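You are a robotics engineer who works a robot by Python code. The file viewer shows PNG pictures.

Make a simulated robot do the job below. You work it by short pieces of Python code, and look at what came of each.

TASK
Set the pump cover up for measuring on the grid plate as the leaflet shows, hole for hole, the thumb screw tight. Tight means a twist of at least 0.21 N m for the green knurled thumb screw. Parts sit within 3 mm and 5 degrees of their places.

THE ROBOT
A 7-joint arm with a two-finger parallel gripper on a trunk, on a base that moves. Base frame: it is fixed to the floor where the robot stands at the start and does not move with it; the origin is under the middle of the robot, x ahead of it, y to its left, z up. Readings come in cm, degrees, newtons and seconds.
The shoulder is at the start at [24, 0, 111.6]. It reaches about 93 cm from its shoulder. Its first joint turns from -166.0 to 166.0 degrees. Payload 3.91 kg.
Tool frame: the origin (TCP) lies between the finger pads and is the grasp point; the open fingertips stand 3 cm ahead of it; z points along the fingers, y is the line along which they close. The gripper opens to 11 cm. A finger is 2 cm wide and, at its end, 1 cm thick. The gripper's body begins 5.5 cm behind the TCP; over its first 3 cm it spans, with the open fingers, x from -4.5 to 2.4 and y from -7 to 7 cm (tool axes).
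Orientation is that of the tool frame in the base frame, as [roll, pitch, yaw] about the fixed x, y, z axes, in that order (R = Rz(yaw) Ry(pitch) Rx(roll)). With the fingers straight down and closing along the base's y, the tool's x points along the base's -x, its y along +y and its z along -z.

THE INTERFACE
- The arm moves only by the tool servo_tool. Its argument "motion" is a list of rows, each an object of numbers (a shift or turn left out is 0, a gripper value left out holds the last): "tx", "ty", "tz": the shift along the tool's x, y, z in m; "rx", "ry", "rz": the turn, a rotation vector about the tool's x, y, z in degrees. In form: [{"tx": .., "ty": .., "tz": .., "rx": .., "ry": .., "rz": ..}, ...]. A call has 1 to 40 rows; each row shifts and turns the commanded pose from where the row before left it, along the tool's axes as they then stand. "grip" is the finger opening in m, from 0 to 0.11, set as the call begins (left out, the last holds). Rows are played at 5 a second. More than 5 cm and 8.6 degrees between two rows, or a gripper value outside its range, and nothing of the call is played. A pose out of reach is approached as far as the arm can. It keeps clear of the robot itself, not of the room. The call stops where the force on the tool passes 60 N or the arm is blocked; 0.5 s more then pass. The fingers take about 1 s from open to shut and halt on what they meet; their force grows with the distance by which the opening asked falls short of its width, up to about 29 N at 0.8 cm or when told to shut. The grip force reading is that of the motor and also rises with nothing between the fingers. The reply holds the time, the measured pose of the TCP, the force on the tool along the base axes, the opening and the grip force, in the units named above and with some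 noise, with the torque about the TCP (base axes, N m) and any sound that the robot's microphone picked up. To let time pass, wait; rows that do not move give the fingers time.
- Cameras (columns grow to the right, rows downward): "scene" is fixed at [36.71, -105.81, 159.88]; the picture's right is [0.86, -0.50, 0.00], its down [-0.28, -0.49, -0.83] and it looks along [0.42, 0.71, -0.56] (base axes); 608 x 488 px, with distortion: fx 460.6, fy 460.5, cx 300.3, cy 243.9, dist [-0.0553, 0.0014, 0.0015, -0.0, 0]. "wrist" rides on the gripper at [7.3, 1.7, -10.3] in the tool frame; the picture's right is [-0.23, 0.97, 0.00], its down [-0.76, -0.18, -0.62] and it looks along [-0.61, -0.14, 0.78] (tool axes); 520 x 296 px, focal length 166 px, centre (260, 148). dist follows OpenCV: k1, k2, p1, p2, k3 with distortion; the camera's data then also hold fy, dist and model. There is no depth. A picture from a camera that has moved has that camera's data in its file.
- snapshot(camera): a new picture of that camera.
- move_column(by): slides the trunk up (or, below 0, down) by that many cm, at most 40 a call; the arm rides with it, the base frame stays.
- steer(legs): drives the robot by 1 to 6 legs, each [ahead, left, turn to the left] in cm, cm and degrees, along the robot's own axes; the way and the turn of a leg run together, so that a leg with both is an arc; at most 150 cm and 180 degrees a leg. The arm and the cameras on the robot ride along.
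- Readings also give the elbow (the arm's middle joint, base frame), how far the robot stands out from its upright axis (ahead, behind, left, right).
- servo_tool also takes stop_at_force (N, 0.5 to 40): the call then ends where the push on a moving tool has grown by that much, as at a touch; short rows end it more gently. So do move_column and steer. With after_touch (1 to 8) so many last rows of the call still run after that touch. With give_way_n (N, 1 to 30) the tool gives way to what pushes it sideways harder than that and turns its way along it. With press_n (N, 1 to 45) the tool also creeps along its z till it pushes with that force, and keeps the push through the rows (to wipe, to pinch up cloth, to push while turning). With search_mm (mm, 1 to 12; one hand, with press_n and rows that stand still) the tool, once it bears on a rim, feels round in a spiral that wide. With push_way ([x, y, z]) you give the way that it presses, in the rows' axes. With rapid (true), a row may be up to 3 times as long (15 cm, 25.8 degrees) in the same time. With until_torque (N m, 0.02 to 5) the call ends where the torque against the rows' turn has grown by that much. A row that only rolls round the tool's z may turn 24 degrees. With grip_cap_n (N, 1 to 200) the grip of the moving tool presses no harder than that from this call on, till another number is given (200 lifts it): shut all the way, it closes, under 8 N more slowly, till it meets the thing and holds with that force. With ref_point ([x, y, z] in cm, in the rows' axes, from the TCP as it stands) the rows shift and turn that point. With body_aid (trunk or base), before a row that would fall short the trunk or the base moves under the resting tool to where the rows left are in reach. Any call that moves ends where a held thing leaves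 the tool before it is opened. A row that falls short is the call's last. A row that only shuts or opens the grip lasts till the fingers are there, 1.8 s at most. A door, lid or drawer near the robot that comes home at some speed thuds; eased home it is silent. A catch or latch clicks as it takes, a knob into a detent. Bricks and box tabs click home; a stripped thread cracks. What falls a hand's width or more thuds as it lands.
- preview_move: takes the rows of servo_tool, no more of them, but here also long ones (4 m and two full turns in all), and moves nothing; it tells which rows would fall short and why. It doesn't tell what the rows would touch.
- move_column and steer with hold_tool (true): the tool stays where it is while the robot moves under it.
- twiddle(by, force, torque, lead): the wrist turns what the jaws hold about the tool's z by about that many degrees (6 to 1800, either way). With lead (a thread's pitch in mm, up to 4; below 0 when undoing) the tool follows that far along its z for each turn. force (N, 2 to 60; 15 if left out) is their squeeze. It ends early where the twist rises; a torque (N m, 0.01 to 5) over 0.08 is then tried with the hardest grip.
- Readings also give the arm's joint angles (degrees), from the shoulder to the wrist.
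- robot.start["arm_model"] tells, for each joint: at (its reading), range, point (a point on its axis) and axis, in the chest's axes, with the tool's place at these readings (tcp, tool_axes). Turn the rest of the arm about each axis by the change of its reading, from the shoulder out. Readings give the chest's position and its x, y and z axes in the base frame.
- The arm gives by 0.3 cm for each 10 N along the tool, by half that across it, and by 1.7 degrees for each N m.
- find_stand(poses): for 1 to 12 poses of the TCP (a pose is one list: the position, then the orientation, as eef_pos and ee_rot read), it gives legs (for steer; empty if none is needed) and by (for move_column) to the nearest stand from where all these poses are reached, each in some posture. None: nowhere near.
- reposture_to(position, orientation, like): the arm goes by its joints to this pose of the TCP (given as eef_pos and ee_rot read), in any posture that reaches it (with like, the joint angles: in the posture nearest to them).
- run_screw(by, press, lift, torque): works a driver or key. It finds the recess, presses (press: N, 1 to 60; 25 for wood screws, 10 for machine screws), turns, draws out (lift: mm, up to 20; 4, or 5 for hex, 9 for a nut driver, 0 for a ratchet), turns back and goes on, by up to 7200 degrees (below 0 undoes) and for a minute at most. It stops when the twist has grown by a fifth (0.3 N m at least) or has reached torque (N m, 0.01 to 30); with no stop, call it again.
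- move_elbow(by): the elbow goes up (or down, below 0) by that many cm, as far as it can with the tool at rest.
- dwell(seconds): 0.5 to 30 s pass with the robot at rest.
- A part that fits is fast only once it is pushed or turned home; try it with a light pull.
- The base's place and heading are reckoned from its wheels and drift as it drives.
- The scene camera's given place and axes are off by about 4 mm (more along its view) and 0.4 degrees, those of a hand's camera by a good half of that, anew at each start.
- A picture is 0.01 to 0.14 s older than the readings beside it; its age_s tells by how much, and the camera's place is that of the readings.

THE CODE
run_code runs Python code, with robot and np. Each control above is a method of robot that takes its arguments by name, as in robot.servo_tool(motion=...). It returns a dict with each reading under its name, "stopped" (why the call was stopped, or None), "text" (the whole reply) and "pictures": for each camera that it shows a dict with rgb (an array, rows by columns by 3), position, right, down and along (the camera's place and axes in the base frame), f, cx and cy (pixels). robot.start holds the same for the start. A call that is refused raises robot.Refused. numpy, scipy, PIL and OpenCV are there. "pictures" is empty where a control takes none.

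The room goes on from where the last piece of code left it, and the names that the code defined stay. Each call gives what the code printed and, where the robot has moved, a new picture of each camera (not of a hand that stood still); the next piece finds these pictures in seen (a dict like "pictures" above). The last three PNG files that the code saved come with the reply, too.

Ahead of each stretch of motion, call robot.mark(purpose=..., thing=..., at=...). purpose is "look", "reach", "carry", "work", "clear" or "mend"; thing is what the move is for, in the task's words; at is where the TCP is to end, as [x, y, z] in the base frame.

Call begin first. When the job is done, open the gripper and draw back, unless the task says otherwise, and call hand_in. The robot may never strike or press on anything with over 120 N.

Request:
begin()

```text
The code runs in /workdir/runs/start0.
clock: 0.0
eef_pos: [57.02, 25.32, 110.87]
ee_rot: [180.0, -0.1, -179.9]
wrist_force: [-0.6, -0.6, 0.2]
wrist_torque: [-0.01, -0.02, 0.0]
grip_width: 10.99
grip_force: 0.0
joint angles: [-95.5, 102.1, 67.3, 112.0, 69.6, 105.7, 158.2]
elbow: [23.68, 35.14, 120.72]
trunk travel left (down, up): [-63.1, 5.2]
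robot x, y, heading: [0.01, -0.1, -0.0]
stands out: [61.7, 34.0, 42.0, 34.0]
chest position: [14.05, -0.02, 111.53]
chest axes: [[1.0, 0.0, 0.0], [0.0, 1.0, 0.0], [0.0, 0.0, 1.0]]
at 0 s; pictures: scene, wrist
```

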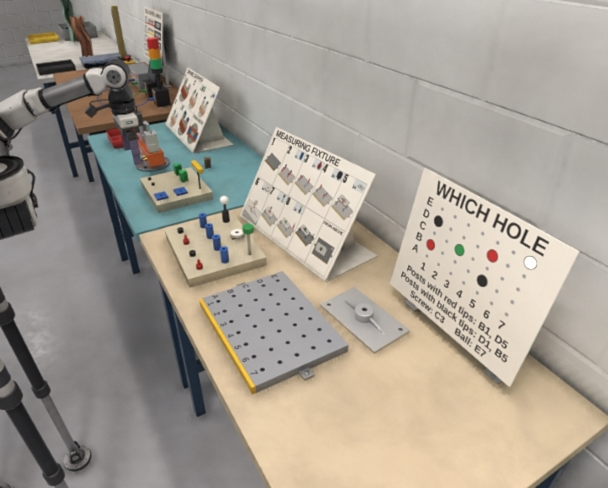

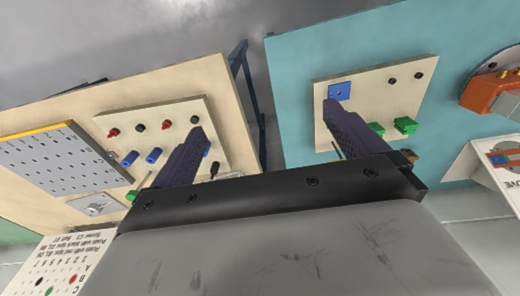

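```python
from PIL import Image
import cv2, json
s=robot.start
print({k:v for k,v in s.items() if k not in('pictures',)})
for c,p in s['pictures'].items():
    print(c,{k:v for k,v in p.items() if k!='rgb'})
def crop(p,box,sc,name):
    a=p['rgb'] if isinstance(p,dict) else p
    im=Image.fromarray(a.astype(np.uint8)).crop(box); im=im.resize((int(im.width*sc),int(im.height*sc)),Image.LANCZOS); im.save(name)
# average several snapshots
ims=[robot.snapshot(camera='scene') for i in range(12)]
print(ims[0].keys())
sc=np.mean([i['pictures']['scene']['rgb'].astype(float) for i in ims],axis=0)
crop(sc,(230,115,390,290),6,'a.png')
crop(sc,(380,155,590,395),4,'b.png')
crop(sc,(150,185,290,295),7,'c.png')
```

```text
{'stopped': None, 'text': 'clock: 0.0\neef_pos: [57.02, 25.32, 110.87]\nee_rot: [180.0, -0.1, -179.9]\nwrist_force: [-0.6, -0.6, 0.2]\nwrist_torque: [-0.01, -0.02, 0.0]\ngrip_width: 10.99\ngrip_force: 0.0\njoint angles: [-95.5, 102.1, 67.3, 112.0, 69.6, 105.7, 158.2]\nelbow: [23.68, 35.14, 120.72]\ntrunk travel left (down, up): [-63.1, 5.2]\nrobot x, y, heading: [0.01, -0.1, -0.0]\nstands out: [61.7, 34.0, 42.0, 34.0]\nchest position: [14.05, -0.02, 111.53]\nchest axes: [[1.0, 0.0, 0.0], [0.0, 1.0, 0.0], [0.0, 0.0, 1.0]]', 'clock': 0.0, 'eef_pos': [57.02, 25.32, 110.87], 'ee_rot': [180.0, -0.1, -179.9], 'wrist_force': [-0.6, -0.6, 0.2], 'wrist_torque': [-0.01, -0.02, 0.0], 'grip_width': 10.99, 'grip_force': 0.0, 'joint angles': [-95.5, 102.1, 67.3, 112.0, 69.6, 105.7, 158.2], 'elbow': [23.68, 35.14, 120.72], 'trunk travel left (down, up)': [-63.1, 5.2], 'robot x, y, heading': [0.01, -0.1, -0.0], 'stands out': [61.7, 34.0, 42.0, 34.0], 'chest position': [14.05, -0.02, 111.53], 'chest axes': [[1.0, 0.0, 0.0], [0.0, 1.0, 0.0], [0.0, 0.0, 1.0]], 'arm_model': {'at': [-95.46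, 102.15, 67.33, 111.97, 69.58, 105.67, 158.21], 'range': [[-164.0, 164.0], [-66.0, 124.0], [-147.0, 147.0], [2.0, 147.0], [-164.0, 164.0], [-115.0, 115.0], [-172.0, 172.0]], 'point': [[10.0, 0.0, 10.0], [10.0, 0.0, 0.0], [9.0, 10.51, 2.27], [9.92, 35.06, 8.91], [21.14, 34.13, 13.21], [43.02, 25.38, 19.84], [43.02, 25.38, 12.84]], 'axis': [[0.0, 0.0, -1.0], [0.9955, 0.0951, 0.0], [-0.093, 0.9732, 0.2105], [0.3652, 0.23, -0.9021], [0.8938, -0.3577, 0.2707], [0.3715, 0.9284, 0.0003], [0.0006, 0.0, -1.0]], 'slides': [False, False, False, False, False, False, False], 'tcp': [43.03, 25.38, -0.66], 'tool_axes': [[-1.0, 0.0002, -0.0006], [0.0002, 1.0, 0.0], [0.0006, 0.0, -1.0]]}}
scene {'position': array([  36.71, -105.81,  159.88]), 'right': array([ 0.8646, -0.5025,  0.    ]), 'down': array([-0.2832, -0.4873, -0.826 ]), 'along': array([ 0.4151,  0.7142, -0.5636]), 'f': 460.6, 'cx': 300.3, 'cy': 243.9, 'fy': 460.5, 'dist': array([-0.0553,  0.0014,  0.0015, -0.    ,  0.    ]), 'model': 'radial', 'age_s': 0.039}
wrist {'position': array([ 49.71,  27.08, 121.41]), 'right': array([ 2.275e-01,  9.738e-01, -7.000e-04]), 'down': array([ 0.7616, -0.1775,  0.6233]), 'along': array([ 0.6069, -0.1424, -0.782 ]), 'f': 165.9, 'cx': 260.0, 'cy': 148.0, 'age_s': 0.049}
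dict_keys(['stopped', 'text', 'taken', 'pictures'])
at 0 s; pictures: a.png, b.png, c.png
```

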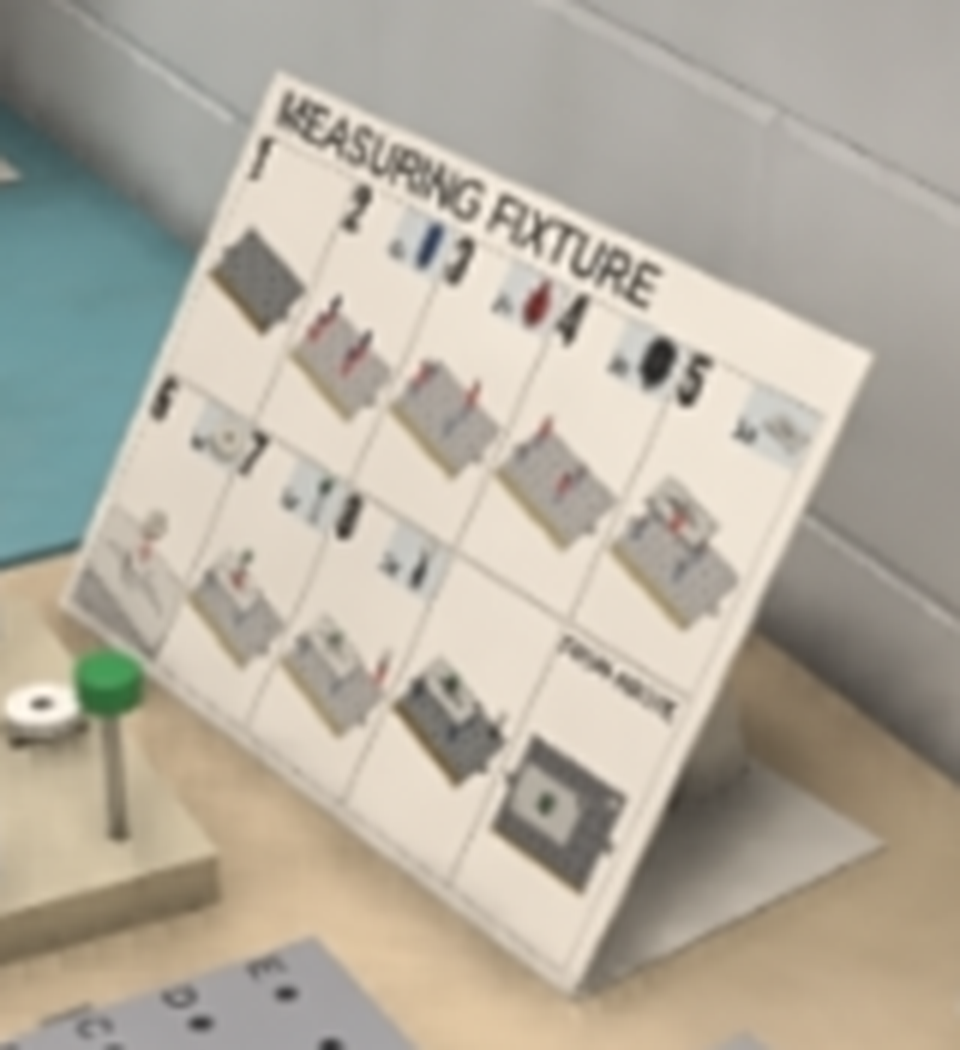

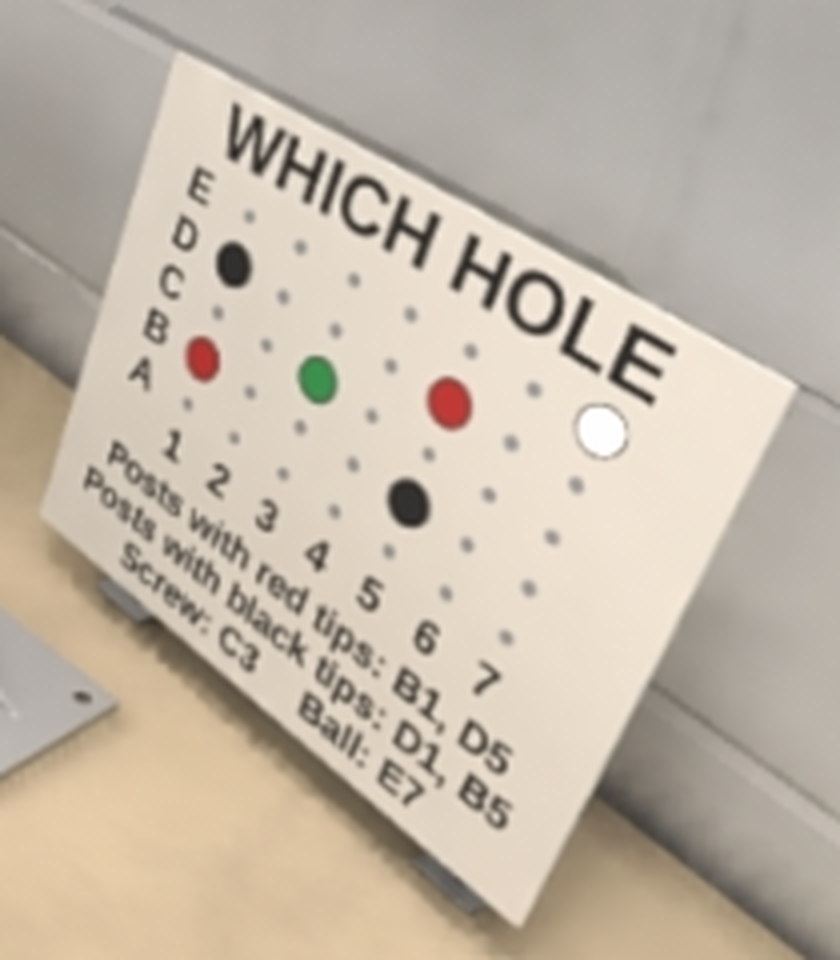

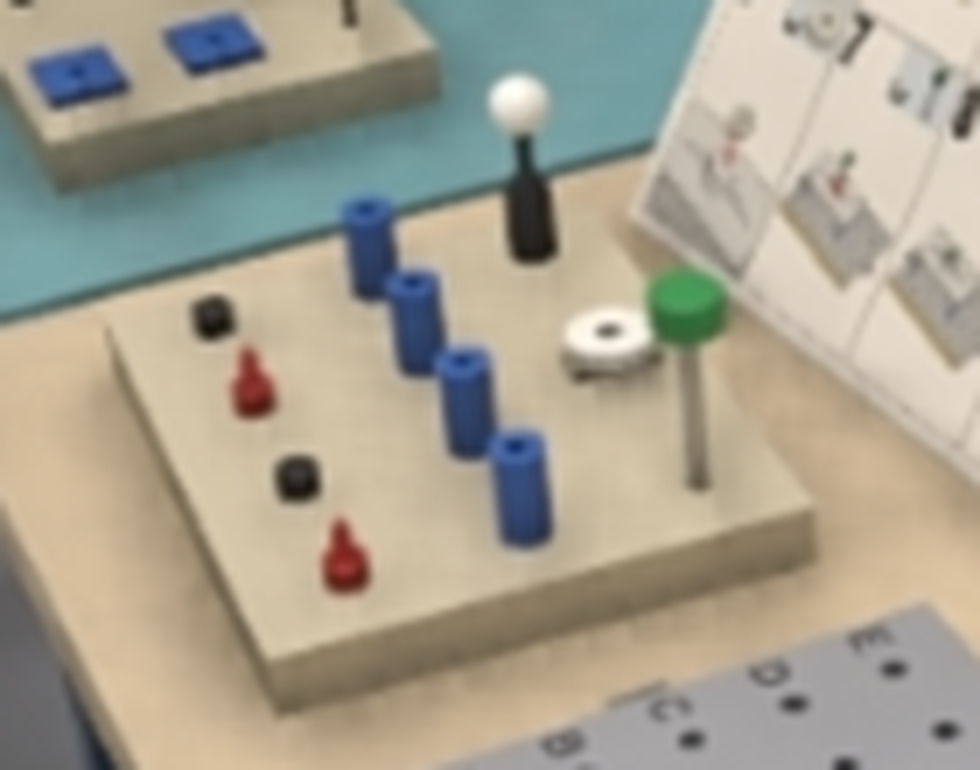

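```python
crop(sc,(190,260,360,400),6,'a.png')
crop(sc,(310,275,420,365),9,'b.png')
ims=[robot.snapshot(camera='wrist') for i in range(8)]
w0=dict(ims[0]['pictures']['wrist']); w0['rgb']=np.mean([i['pictures']['wrist']['rgb'].astype(float) for i in ims],axis=0)
crop(w0,(0,60,280,296),4,'c.png')
for i in ims: print(i['pictures']['wrist']['position'],i['pictures']['wrist']['along'])
print(ims[0]['text'])
```

```text
[ 49.71  27.08 121.41] [ 0.6069 -0.1424 -0.782 ]
[ 49.71  27.08 121.41] [ 0.6069 -0.1424 -0.782 ]
[ 49.71  27.08 121.41] [ 0.6069 -0.1424 -0.782 ]
[ 49.71  27.08 121.41] [ 0.6069 -0.1424 -0.782 ]
[ 49.71  27.08 121.41] [ 0.6069 -0.1424 -0.782 ]
[ 49.71  27.08 121.41] [ 0.6069 -0.1424 -0.782 ]
[ 49.71  27.08 121.41] [ 0.6069 -0.1424 -0.782 ]
[ 49.71  27.08 121.41] [ 0.6069 -0.1424 -0.782 ]
taken
at 0 s; pictures: a.png, b.png, c.png
```

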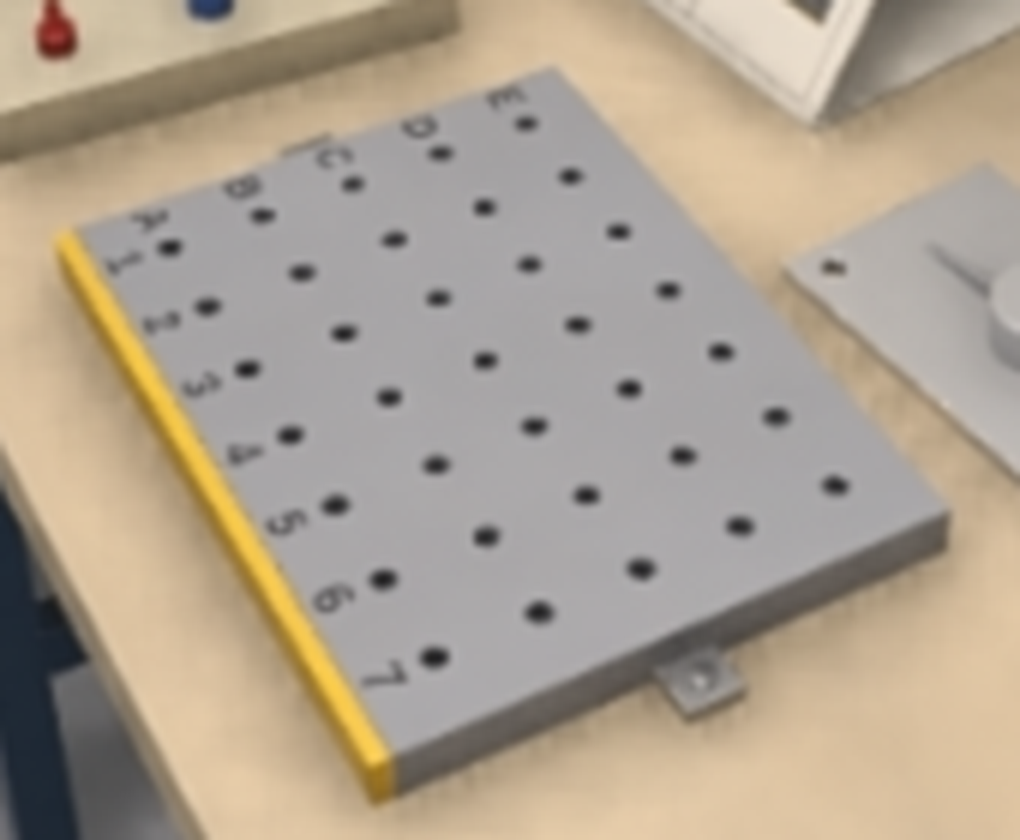

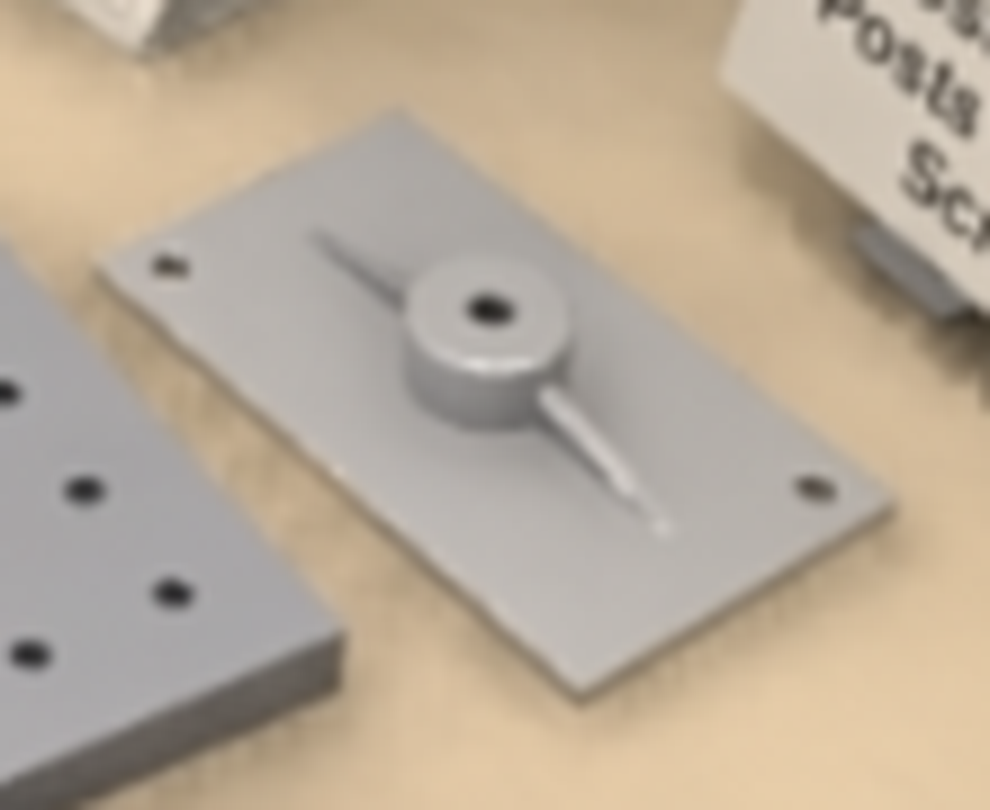

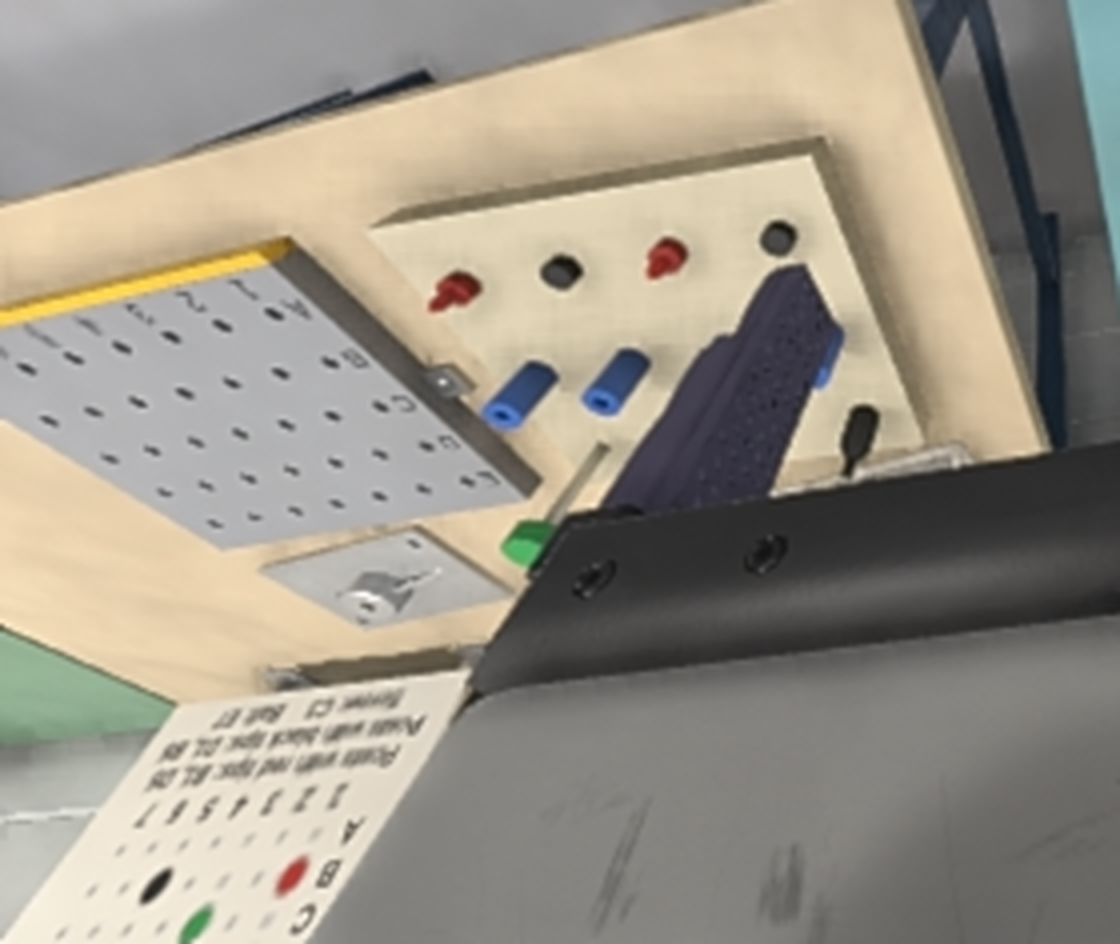

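```python
from scipy.optimize import least_squares
from scipy.spatial.transform import Rotation as Rot
S0=dict(s['pictures']['scene']); S0['rgb']=sc
def axes(p): return np.array([p['right'],p['down'],p['along']])
def proj(p,X):
    X=np.atleast_2d(X).astype(float); c=(X-p['position'])@axes(p).T
    x=c[:,0]/c[:,2]; y=c[:,1]/c[:,2]
    if 'dist' in p:
        k1,k2,p1,p2,k3=p['dist']; r2=x*x+y*y; g=1+k1*r2+k2*r2**2+k3*r2**3
        x,y=x*g+2*p1*x*y+p2*(r2+2*x*x), y*g+p1*(r2+2*y*y)+2*p2*x*y
    return np.c_[p['f']*x+p['cx'],p.get('fy',p['f'])*y+p['cy']]
def ray(p,uv):
    u,v=uv
    if 'dist' in p:
        K=np.array([[p['f'],0,p['cx']],[0,p['fy'],p['cy']],[0,0,1]])
        x,y=cv2.undistortPoints(np.array([[[u,v]]],float),K,np.array(p['dist']))[0,0]
    else: x=(u-p['cx'])/p['f']; y=(v-p['cy'])/p['f']
    d=np.array([x,y,1])@axes(p); return d/np.linalg.norm(d)
def onz(p,uv,z):
    d=ray(p,uv); return p['position']+d*(z-p['position'][2])/d[2]
def tri(obs):
    A=np.zeros((3,3)); b=np.zeros(3)
    for p,uv in obs:
        d=ray(p,uv); M=np.eye(3)-np.outer(d,d); A+=M; b+=M@p['position']
    X=np.linalg.solve(A,b); return X,[np.round(proj(p,X)[0]-uv,2) for p,uv in obs]
def darkc(p,uv,r=4,it=3):
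    g=p['rgb'].astype(float).mean(2); u,v=uv
    for _ in range(it):
        ui,vi=int(round(u)),int(round(v)); R=int(np.ceil(r))+1
        if ui-R<0 or vi-R<0 or ui+R>=g.shape[1] or vi+R>=g.shape[0]: return np.array([np.nan,np.nan])
        yy,xx=np.mgrid[vi-R:vi+R+1,ui-R:ui+R+1]; pa=g[vi-R:vi+R+1,ui-R:ui+R+1]
        rr=np.hypot(xx-u,yy-v); bg=np.median(pa[(rr>r-0.7)&(rr<r+1)])
        w=np.clip(bg-pa-0.12*(bg-pa[rr<r].min()),0,None)*(rr<r)
        u=(w*xx).sum()/w.sum(); v=(w*yy).sum()/w.sum()
    return np.array([u,v])
def c2p(box,sc_,x,y): return np.array([box[0]+x/sc_-0.5,box[1]+y/sc_-0.5])
B=(190,260)
src=np.array([[0,0],[4,0],[0,6],[4,6]],np.float32)
H=cv2.getPerspectiveTransform(src,np.array([c2p(B,6,170,247),c2p(B,6,526,124),c2p(B,6,434,657),c2p(B,6,835,486)],np.float32))
GI=np.array([[i,j] for i in range(5) for j in range(7)],np.float32)
gs=np.array([darkc(S0,uv,4) for uv in cv2.perspectiveTransform(GI[None],H)[0]])
H,_=cv2.findHomography(GI,gs); print(np.abs(cv2.perspectiveTransform(GI[None],H)[0]-gs).max())
B=(0,60)
Hw=cv2.getPerspectiveTransform(np.array([[0,0],[4,0],[0,5],[4,6]],np.float32),np.array([c2p(B,4,274,314),c2p(B,4,467,482),c2p(B,4,27,369),c2p(B,4,214,524)],np.float32))
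gw=np.array([darkc(w0,uv,3) for uv in cv2.perspectiveTransform(GI[None],Hw)[0]])
np.set_printoptions(precision=3,suppress=True,linewidth=160)
for k in range(35):
    if np.isfinite(gw[k]).all(): print(GI[k],*tri([(S0,gs[k]),(w0,gw[k])]))
```

```text
0.10452232354282387
[0. 0.] [ 61.594 -24.811  87.522] [array([ 1.52, -1.05]), array([-0.99, -1.6 ])]
[0. 1.] [ 61.57  -28.777  87.558] [array([ 1.58, -1.1 ]), array([-1.03, -1.59])]
[0. 2.] [ 61.535 -32.739  87.589] [array([ 1.59, -1.12]), array([-1.04, -1.54])]
[0. 3.] [ 61.5   -36.729  87.601] [array([ 1.55, -1.1 ]), array([-1.01, -1.43])]
[0. 4.] [ 61.475 -40.705  87.623] [array([ 1.59, -1.14]), array([-1.03, -1.41])]
[0. 5.] [ 61.445 -44.695  87.634] [array([ 1.64, -1.18]), array([-1.05, -1.38])]
[1. 0.] [ 65.57  -24.786  87.535] [array([ 1.53, -1.21]), array([-0.86, -1.62])]
[1. 1.] [ 65.555 -28.752  87.552] [array([ 1.59, -1.26]), array([-0.89, -1.61])]
[1. 2.] [ 65.517 -32.724  87.583] [array([ 1.59, -1.27]), array([-0.89, -1.55])]
[1. 3.] [ 65.51  -36.71   87.593] [array([ 1.63, -1.31]), array([-0.91, -1.52])]
[1. 4.] [ 65.454 -40.696  87.627] [array([ 1.58, -1.27]), array([-0.88, -1.41])]
[1. 5.] [ 65.445 -44.661  87.63 ] [array([ 1.62, -1.31]), array([-0.89, -1.38])]
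[1. 6.] [ 65.417 -48.629  87.631] [array([ 1.65, -1.34]), array([-0.9 , -1.35])]
[2. 0.] [ 69.57  -24.787  87.536] [array([ 1.5 , -1.35]), array([-0.73, -1.62])]
[2. 1.] [ 69.535 -28.749  87.565] [array([ 1.53, -1.37]), array([-0.74, -1.58])]
[2. 2.] [ 69.509 -32.718  87.584] [array([ 1.53, -1.37]), array([-0.74, -1.52])]
[2. 3.] [ 69.477 -36.731  87.6  ] [array([ 1.56, -1.4 ]), array([-0.75, -1.48])]
[2. 4.] [ 69.451 -40.692  87.605] [array([ 1.56, -1.4 ]), array([-0.74, -1.42])]
[2. 5.] [ 69.431 -44.666  87.623] [array([ 1.59, -1.43]), array([-0.75, -1.39])]
[2. 6.] [ 69.398 -48.636  87.627] [array([ 1.64, -1.49]), array([-0.76, -1.37])]
[3. 0.] [ 73.569 -24.715  87.55 ] [array([ 1.52, -1.53]), array([-0.65, -1.68])]
[3. 1.] [ 73.538 -28.739  87.548] [array([ 1.45, -1.46]), array([-0.61, -1.54])]
[3. 2.] [ 73.511 -32.702  87.581] [array([ 1.58, -1.59]), array([-0.66, -1.62])]
[3. 3.] [ 73.479 -36.686  87.571] [array([ 1.57, -1.57]), array([-0.65, -1.54])]
[3. 4.] [ 73.465 -40.679  87.595] [array([ 1.62, -1.62]), array([-0.67, -1.53])]
[3. 5.] [ 73.398 -44.67   87.62 ] [array([ 1.59, -1.58]), array([-0.64, -1.43])]
[3. 6.] [ 73.356 -48.655  87.635] [array([ 1.49, -1.48]), array([-0.59, -1.28])]
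[4. 0.] [ 77.544 -24.74   87.529] [array([ 1.43, -1.6 ]), array([-0.54, -1.64])]
[4. 1.] [ 77.503 -28.71   87.541] [array([ 1.48, -1.65]), array([-0.55, -1.63])]
[4. 2.] [ 77.463 -32.721  87.572] [array([ 1.42, -1.57]), array([-0.52, -1.5 ])]
[4. 3.] [ 77.433 -36.719  87.594] [array([ 1.48, -1.63]), array([-0.53, -1.5 ])]
[4. 4.] [ 77.425 -40.68   87.594] [array([ 1.52, -1.66]), array([-0.54, -1.47])]
[4. 5.] [ 77.354 -44.675  87.605] [array([ 1.44, -1.57]), array([-0.5 , -1.34])]
[4. 6.] [ 77.339 -48.66   87.618] [array([ 1.47, -1.6 ]), array([-0.5 , -1.31])]
at 0 s; pictures: none, as the robot has not moved
```

```python
Bs=(150,185); Bw=(0,60)
S=lambda x,y:(S0,c2p(Bs,7,x,y)); W=lambda x,y:(w0,c2p(Bw,4,x,y))
for n,a,b in [('post1 top',(516,445),(501,415)),('post2 top',(462,360),(600,403)),('red1 tip',(340,519),(432,306)),('red2 tip',(248,346),(651,274)),('blk1 top',(297,468),(558,273)),('blk2 top',(212,307),(777,241)),
  ('block c1',(272,660),(368,229)),('block c2',(105,322),(815,155)),('block c2 bottom',(113,365),(826,137)),('screw base',(698,487),(603,447)),('screw top',(686,290),(524,548)),('ball base',(533,250),(864,413))]:
    print(n,*tri([S(*a),W(*b)]))
Bc=(310,275); C=lambda x,y:(S0,c2p(Bc,9,x,y))
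for n,a,b in [('cover hole',(170,266),(413,544)),('hub hole',(490,310),(367,607)),('corner',(580,690),(262,567))]:
    print(n,*tri([C(*a),W(*b)]))
for z in (85.3,85.6,85.9):
    print(z,[onz(*C(*a),z) for a in [(170,266),(815,488),(92,265),(397,103),(897,500),(580,690)]])
for n,a in [('post3',(412,282)),('post4',(367,209))]: print(n,onz(*S(*a),91.5))
print('leaflet',[onz(S0,uv,85.5) for uv in [(240,215),(325,280),(392,284),(510,386)]])
```

```text
post1 top [ 69.013 -11.191  92.099] [array([ 1.39, -1.33]), array([-0.73, -1.9 ])]
post2 top [69.458 -4.717 92.086] [array([ 1.44, -1.42]), array([-0.75, -2.13])]
red1 tip [ 62.062 -10.75   90.789] [array([ 1.05, -0.75]), array([-0.69, -1.35])]
red2 tip [62.952  2.305 90.73 ] [array([ 1.1 , -0.81]), array([-0.66, -1.65])]
blk1 top [62.477 -4.23  88.972] [array([ 1.15, -0.81]), array([-0.7 , -1.55])]
blk2 top [63.371  8.821 88.907] [array([ 1.27, -0.92]), array([-0.69, -1.97])]
block c1 [ 58.05  -13.774  87.885] [array([ 1.14, -0.67]), array([-0.83, -1.37])]
block c2 [59.721 12.327 87.416] [array([ 1.56, -0.92]), array([-0.83, -2.49])]
block c2 bottom [59.663 12.388 85.193] [array([ 1.38, -0.79]), array([-0.69, -2.12])]
screw base [ 76.012 -11.585  88.045] [array([ 1.5 , -1.67]), array([-0.63, -1.98])]
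screw top [ 75.881 -11.663  96.886] [array([ 0.82, -1.11]), array([-0.34, -1.39])]
ball base [77.202  7.945 88.043] [array([ 1.13, -1.39]), array([-0.55, -1.86])]
cover hole [ 84.543 -37.514  86.248] [array([ 1.32, -1.67]), array([-0.38, -1.38])]
hub hole [ 89.276 -45.026  88.452] [array([ 1.32, -1.86]), array([-0.29, -1.4 ])]
corner [ 84.921 -54.74   85.815] [array([ 1.2 , -1.48]), array([-0.3 , -1.04])]
85.3 [array([ 84.558, -36.973,  85.3  ]), array([ 94.058, -52.197,  85.3  ]), array([ 82.772, -35.887,  85.3  ]), array([ 93.824, -34.45 ,  85.3  ]), array([ 95.566, -53.575,  85.3  ]), array([ 84.78 , -54.586,  85.3  ])]
85.6 [array([ 84.366, -37.25 ,  85.6  ]), array([ 93.828, -52.413,  85.6  ]), array([ 82.587, -36.168,  85.6  ]), array([ 93.594, -34.737,  85.6  ]), array([ 95.33 , -53.786,  85.6  ]), array([ 84.587, -54.792,  85.6  ])]
85.9 [array([ 84.173, -37.527,  85.9  ]), array([ 93.597, -52.628,  85.9  ]), array([ 82.402, -36.449,  85.9  ]), array([ 93.364, -35.024,  85.9  ]), array([ 95.093, -53.996,  85.9  ]), array([ 84.393, -54.998,  85.9  ])]
post3 [69.518  2.095 91.5  ]
post4 [69.955  8.502 91.5  ]
leaflet [array([83.164, 12.042, 85.5  ]), array([ 88.708, -28.982,  85.5  ]), array([102.583, -38.944,  85.5  ]), array([102.427, -76.046,  85.5  ])]
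at 0 s; pictures: none, as the robot has not moved
```

```python
print('pole foot',onz(S0,(77,458),0),'table leg',onz(S0,(199,414),0), 'leg2',onz(S0,(136,272),0))
print('table edge',[onz(S0,uv,85.4) for uv in [(140,235),(266,487)]])
print(proj(S0,[[0,0,0],[34,0,0],[34,34,0],[34,-34,0],[14,0,111],[24,0,111],[0,0,50],[24,0,60]]))
crop(sc,(0,40,220,488),2.2,'a.png')
q=np.array([c2p((230,115),6,*a) for a in [(277,70),(873,352),(573,996),(60,606)]],np.float32)
M=cv2.getPerspectiveTransform(q,np.array([[0,0],[1500,0],[1500,1000],[0,1000]],np.float32))
from scipy.ndimage import gaussian_filter
def rl(img,sig,n):
    e=img.copy()
    for _ in range(n):
        e=e*gaussian_filter(img/np.maximum(gaussian_filter(e,(sig,sig,0)),1e-3),(sig,sig,0))
    return np.clip(e,0,255)
scd=rl(sc,0.7,15)
Image.fromarray(np.clip(cv2.warpPerspective(scd.astype(np.float32),M,(1500,1000),flags=cv2.INTER_LANCZOS4),0,255).astype(np.uint8)).save('b.png')
crop(scd,(150,185,290,295),8,'c.png')
P=[[69,-11,94,180,0,180],[63,9,91,180,0,180],[77,8,93,180,0,180],[89,-45,90,180,0,180],[89,-45,102,180,0,180],[77.3,-48.7,93,180,0,180],[62,-11,91,180,0,180],[65.5,-25,93,180,0,180]]
print(robot.find_stand(poses=P))
```

```text
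pole foot [11.755 16.531  0.   ] table leg [58.302 12.397  0.   ] leg2 [ 59.389 119.325   0.   ]
table edge [array([52.723, 16.633, 85.4  ]), array([ 51.389, -69.419,  85.4  ])]
[[ 49.521 512.775]
 [147.73  467.451]
 [125.62  399.724]
 [177.715 556.317]
 [-45.745 221.724]
 [  5.541 209.353]
 [ -8.719 424.808]
 [ 70.901 367.597]]
{'stopped': None, 'text': 'legs: [[15.0, -22.5, 0.0]]\nby: -10.0', 'legs': [[15.0, -22.5, 0.0]], 'by': -10.0, 'pictures': {}}
at 0 s; pictures: scene, wrist, a.png, b.png, c.png
```

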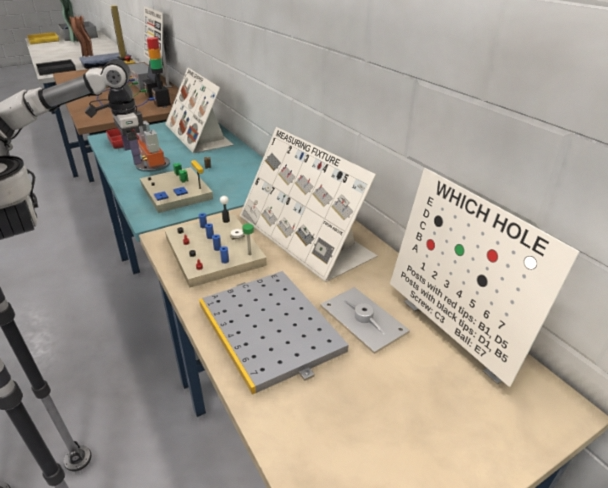

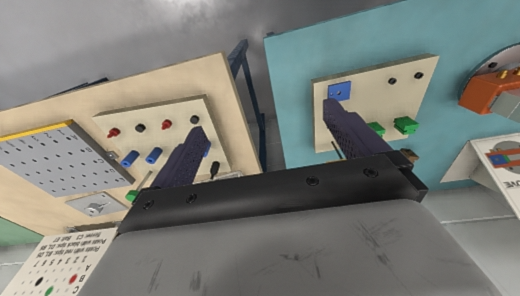

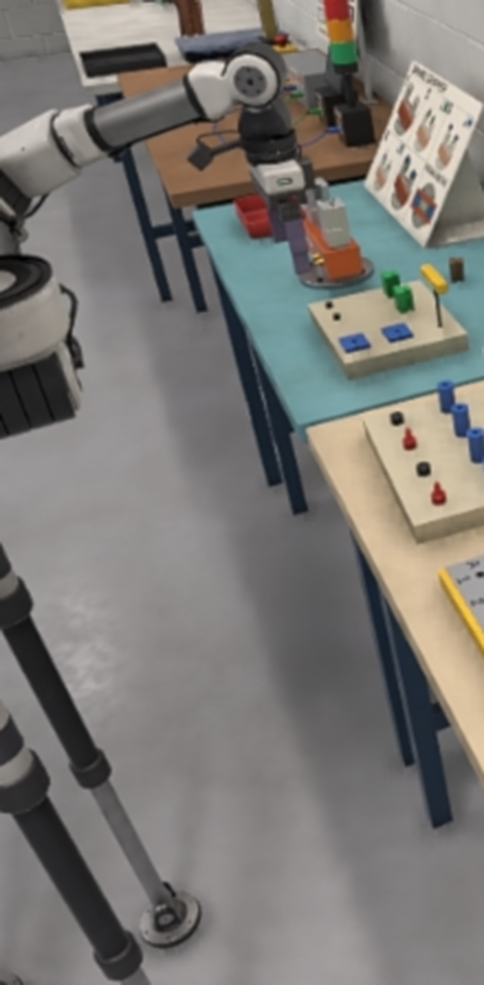

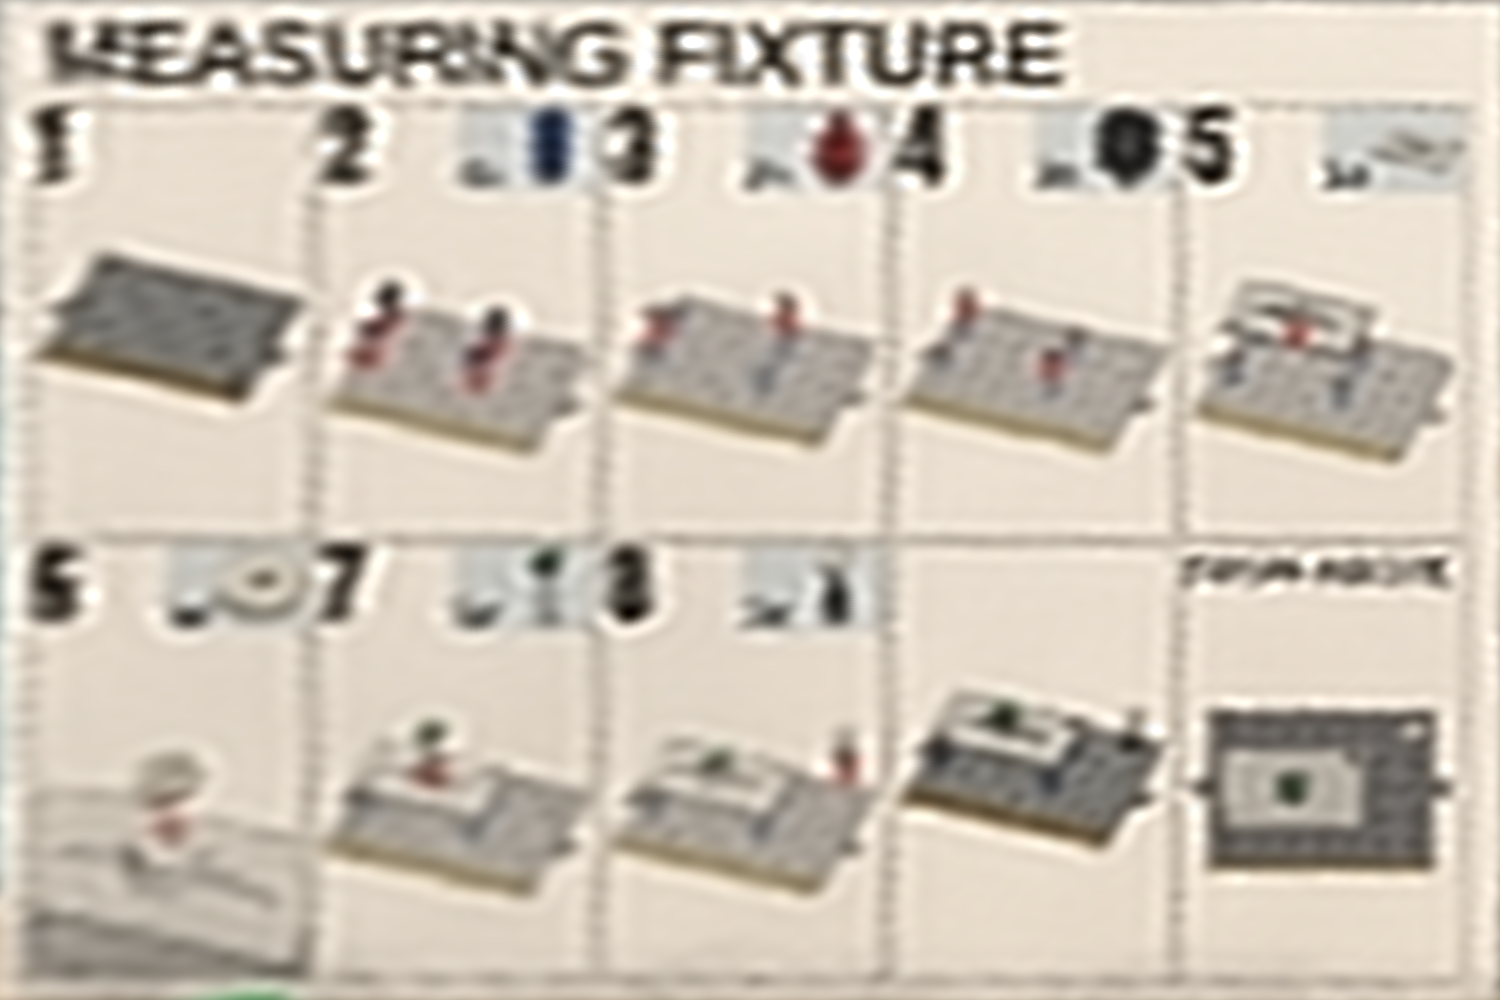

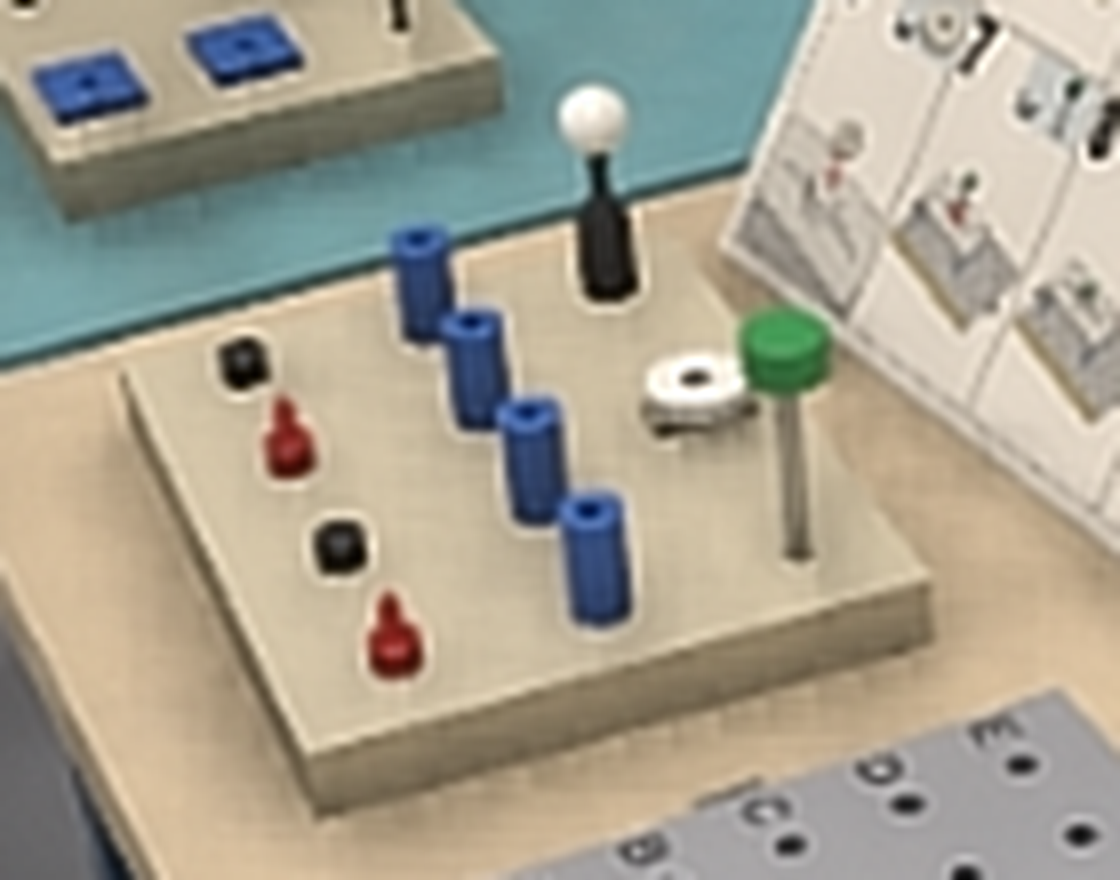

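```python
def Rof(rpy): return Rot.from_euler('xyz',rpy,degrees=True)
def Rd(yaw): return Rof([180,0,yaw])
def rows_from(poses,p0,R0):
    rows=[]
    for p,R in poses:
        t=R0.inv().apply(np.array(p,float)-p0)/100; r=(R0.inv()*R).as_rotvec(degrees=True)
        rows.append(dict(tx=float(t[0]),ty=float(t[1]),tz=float(t[2]),rx=float(r[0]),ry=float(r[1]),rz=float(r[2])))
        p0=np.array(p,float); R0=R
    return rows
for sh in ([8,-22,0],[11,-22,0]):
    pts=[[69,-11,102],[69,-11,93],[69,-11,100],[73.5,-41,100],[73.5,-41,93],[65.5,-25,93],[63.4,9,100],[63.4,9,91],[62,-11,91],[62,-11,102],[77,8,93],[89,-45,102],[89,-45,89],[69.5,-33,102],[76,-11.6,112],[69.5,-33,112],[77.3,-48.7,93]]
    r=robot.preview_move(motion=rows_from([(np.array(p)-sh,Rd(-92)) for p in pts],np.array(s['eef_pos']),Rof(s['ee_rot'])))
    print(r)
# leaflet plane
for nm,uv in [('TL',q[0]),('TR',q[1]),('BR',q[2]),('BL',q[3])]: print(nm,[onz(S0,uv,z) for z in ((85.5,86) if nm[0]=='B' else (106,108,110))])
```

```text
{'stopped': None, 'text': 'every row is in reach', 'every row is in reach': '', 'pictures': {}}
{'stopped': None, 'text': 'every row is in reach', 'every row is in reach': '', 'pictures': {}}
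TL [array([104.399,  27.049, 106.   ]), array([101.886,  22.117, 108.   ]), array([ 99.373,  17.186, 110.   ])]
TR [array([110.745, -18.42 , 106.   ]), array([107.997, -21.664, 108.   ]), array([105.249, -24.908, 110.   ])]
BR [array([ 88.597, -29.154,  85.5  ]), array([ 88.248, -29.669,  86.   ])]
BL [array([82.902, 11.838, 85.5  ]), array([82.591, 11.047, 86.   ])]
at 0 s; pictures: scene, wrist
```

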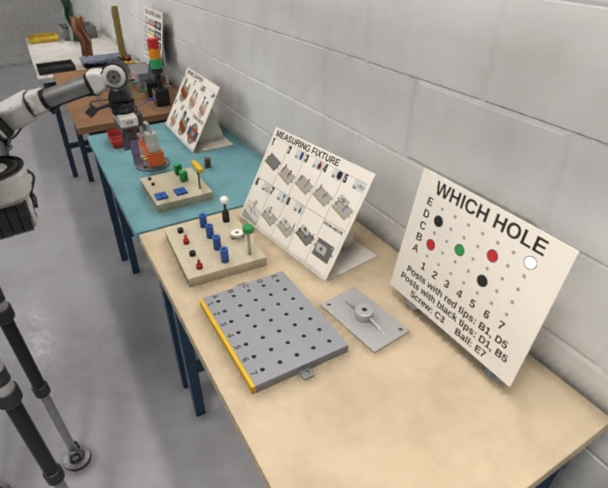

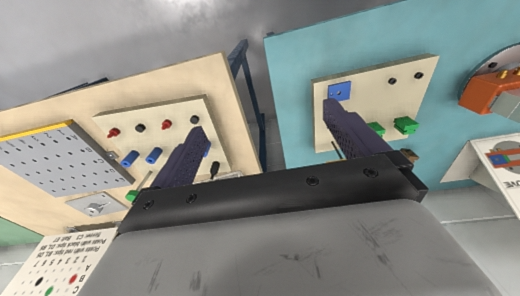

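```python
LOG=[]
def show(r,full=False):
    global last
    if 'eef_pos' in r: last=r; LOG.append(r)
    if full: print(r['text']); return
    known=('clock','eef_pos','ee_rot','wrist_force','wrist_torque','grip_width','grip_force','joint angles','elbow','trunk travel','robot x','stands out','chest')
    ex=[l for l in r['text'].split('\n') if not l.startswith(known)]
    print('t',r['clock'],'p',r['eef_pos'],'r',r['ee_rot'],'F',r['wrist_force'],'T',r['wrist_torque'],'g',r['grip_width'],r['grip_force'],'|',r['stopped'],ex)
def snap(cam,n=6):
    ims=[robot.snapshot(camera=cam)['pictures'][cam] for i in range(n)]
    p=dict(ims[-1]); p['rgb']=np.mean([i['rgb'].astype(float) for i in ims],axis=0)
    p['eef']=np.array(last['eef_pos']); p['rot']=np.array(last['ee_rot'])
    return p
robot.mark(purpose='reach',thing='blue post',at=[65,3.3,110.9])
r=robot.steer(legs=[[8,-22,0]]); show(r,True)
w1=snap('wrist'); S1=snap('scene')
print({k:v for k,v in w1.items() if k!='rgb'})
crop(w1,(0,0,520,296),3,'a.png')
```

```text
clock: 2.4
eef_pos: [64.67, 3.56, 110.9]
ee_rot: [-179.9, 0.0, 179.8]
wrist_force: [0.4, 0.7, -0.8]
wrist_torque: [-0.03, -0.02, 0.02]
grip_width: 10.99
grip_force: 0.1
joint angles: [-95.5, 102.2, 67.3, 112.0, 69.6, 105.7, 158.2]
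elbow: [31.54, 13.53, 120.44]
trunk travel left (down, up): [-63.1, 5.2]
robot x, y, heading: [7.77, -21.71, -0.2]
stands out: [61.7, 34.0, 42.1, 34.0]
chest position: [21.49, -21.69, 111.65]
chest axes: [[1.0, -0.0038, 0.0001], [0.0038, 1.0, -0.0005], [-0.0001, 0.0005, 1.0]]
{'position': array([ 57.4 ,   5.15, 121.23]), 'right': array([0.23 , 0.973, 0.   ]), 'down': array([ 0.761, -0.18 ,  0.623]), 'along': array([ 0.607, -0.143, -0.782]), 'f': 165.9, 'cx': 260.0, 'cy': 148.0, 'age_s': 0.018, 'eef': array([ 64.67,   3.56, 110.9 ]), 'rot': array([-179.9,    0. ,  179.8])}
at 2 s; pictures: scene, wrist, a.png
```

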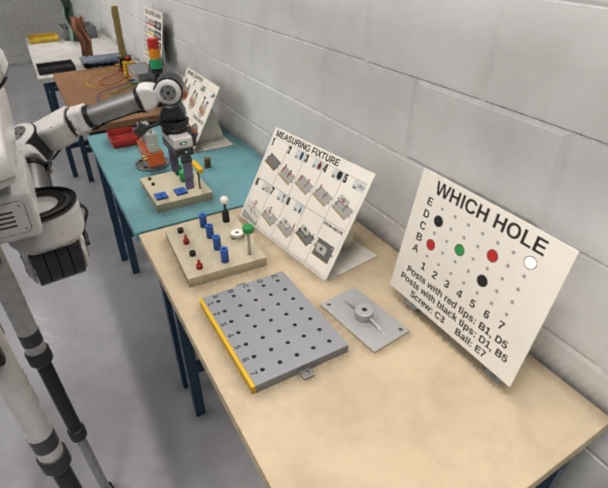

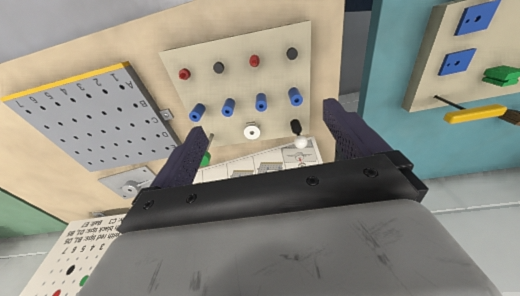

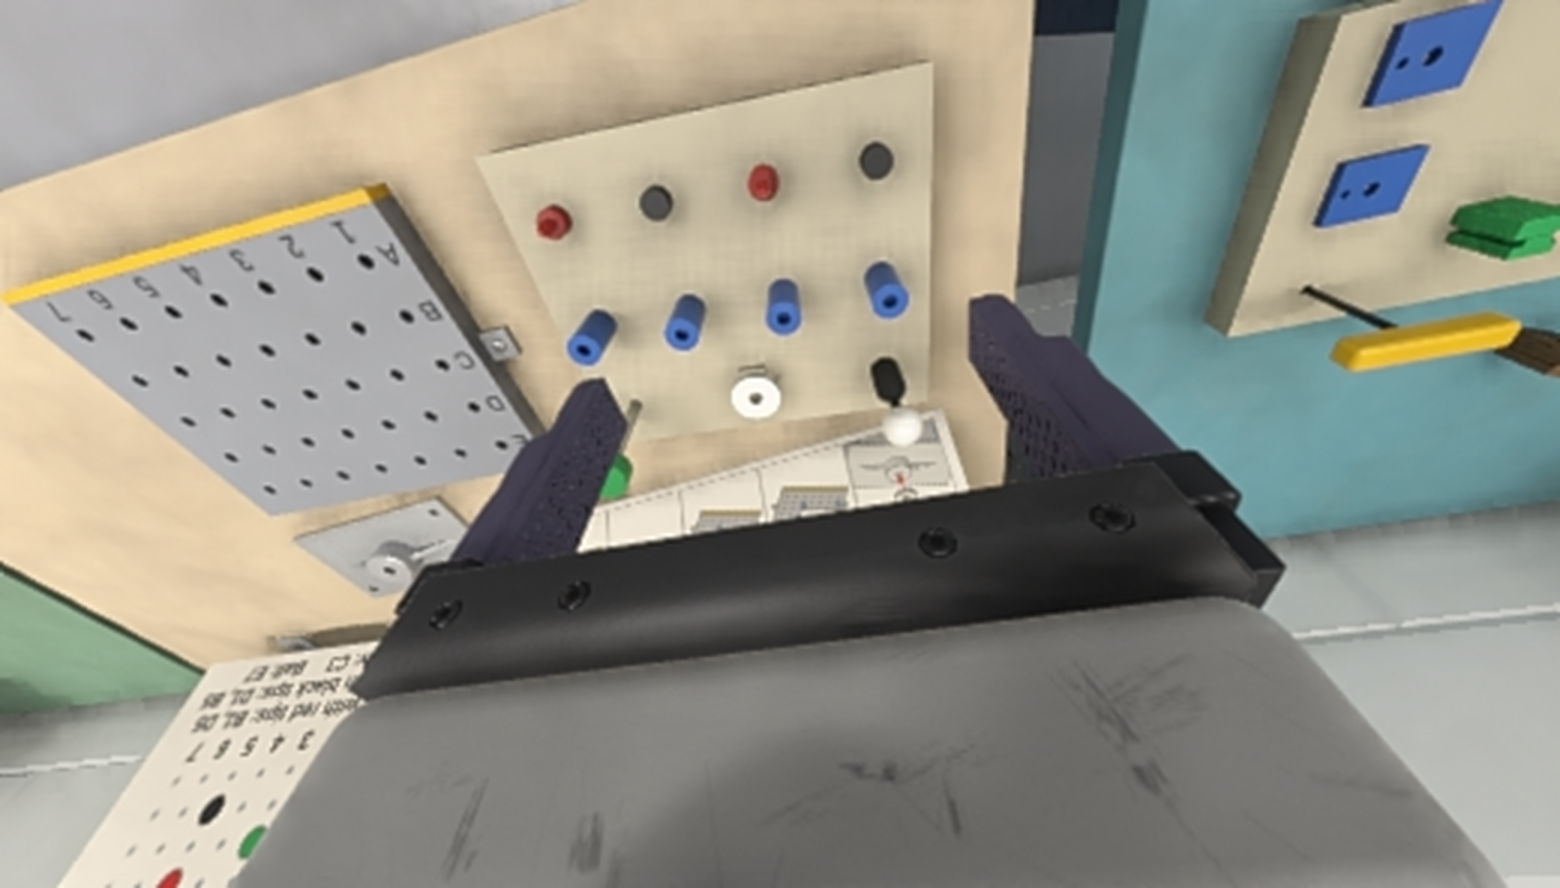

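```python
def cur(): return np.array(last['eef_pos'],float),Rof(last['ee_rot'])
def smooth_path(pts,rad=4.0):
    pts=[np.array(p,float) for p in pts]; out=[pts[0]]
    for i in range(1,len(pts)-1):
        a,b,c=pts[i-1:i+2]; la,lc=np.linalg.norm(a-b),np.linalg.norm(c-b)
        ra=rad[i-1] if hasattr(rad,'__len__') else rad
        r1=min(ra,la*(1 if i==1 else .5)); r2=min(ra,lc*(1 if i==len(pts)-2 else .5))
        A=b+(a-b)/la*r1; Cc=b+(c-b)/lc*r2
        for t in np.linspace(0,1,15): out.append((1-t)**2*A+2*t*(1-t)*b+t*t*Cc)
    out.append(pts[-1]); return np.array(out)
def plan(p0,R0,way,R1,v=4.0,rad=4.0,w=8.0,acc=1.0):
    P=smooth_path([p0]+list(way),rad); d=np.r_[0,np.cumsum(np.linalg.norm(np.diff(P,axis=0),axis=1))]
    rv=(R0.inv()*R1).as_rotvec(degrees=True); ang=np.linalg.norm(rv); L=d[-1]
    for n in range(1,41):
        k=np.arange(n)+.5; ramp=max(v/acc,1.); st=np.minimum(1,np.minimum(k,n-k)/ramp)
        if st.sum()*v>=L and st.sum()*w>=ang: break
    f=np.cumsum(st)/st.sum()
    return [(np.array([np.interp(x*L,d,P[:,j]) for j in range(3)]),R0*Rot.from_rotvec(rv*x,degrees=True)) for x in f]
CMD=list(cur())
def go(way,R1=None,v=4.0,rad=4.0,acc=1.0,hold=0,**kw):
    p0,R0=CMD; R1=R0 if R1 is None else R1
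    ps=plan(p0,R0,way,R1,v,rad,acc=acc); ps+= [ps[-1]]*hold
    r=robot.servo_tool(motion=rows_from(ps,p0,R0),**kw); show(r)
    if r['stopped'] or 'press_n' in kw or 'give_way_n' in kw: CMD[0]=cur()[0]; CMD[1]=R1
    else: CMD[0],CMD[1]=ps[-1]
    print('   rows',len(ps),'meas-cmd',cur()[0]-CMD[0],(cur()[1]*CMD[1].inv()).as_rotvec(degrees=True),'J',r['joint angles'])
    return r
robot.mark(purpose='reach',thing='blue post',at=[69,-11.2,99])
r=go([[69,-11.2,104],[69,-11.2,99]],Rd(-92),grip=0.04)
w2=snap('wrist'); S2=snap('scene')
print({k:v for k,v in w2.items() if k!='rgb'})
crop(w2,(0,0,520,296),3,'a.png'); crop(S2,(150,140,290,295),6,'b.png')
```

```text
t 6.1 p [69.0, -11.29, 98.92] r [-179.6, 0.2, -92.2] F [0.1, -0.8, -0.8] T [-0.01, -0.03, 0.01] g 3.99 0.1 | None ["joints allow a turn about the tool's z of: [120.0, -40.0]"]
   rows 16 meas-cmd [ 0.   -0.09 -0.08] [ 0.185 -0.407 -0.201] J [-80.4, 108.8, 86.6, 124.8, 72.9, 82.0, 48.2]
{'position': array([ 67.02, -18.5 , 109.35]), 'right': array([-0.965,  0.263, -0.004]), 'down': array([0.203, 0.753, 0.626]), 'along': array([ 0.167,  0.603, -0.78 ]), 'f': 165.9, 'cx': 260.0, 'cy': 148.0, 'age_s': 0.023, 'eef': array([ 69.  , -11.29,  98.92]), 'rot': array([-179.6,    0.2,  -92.2])}
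at 6 s; pictures: scene, wrist, a.png, b.png
```

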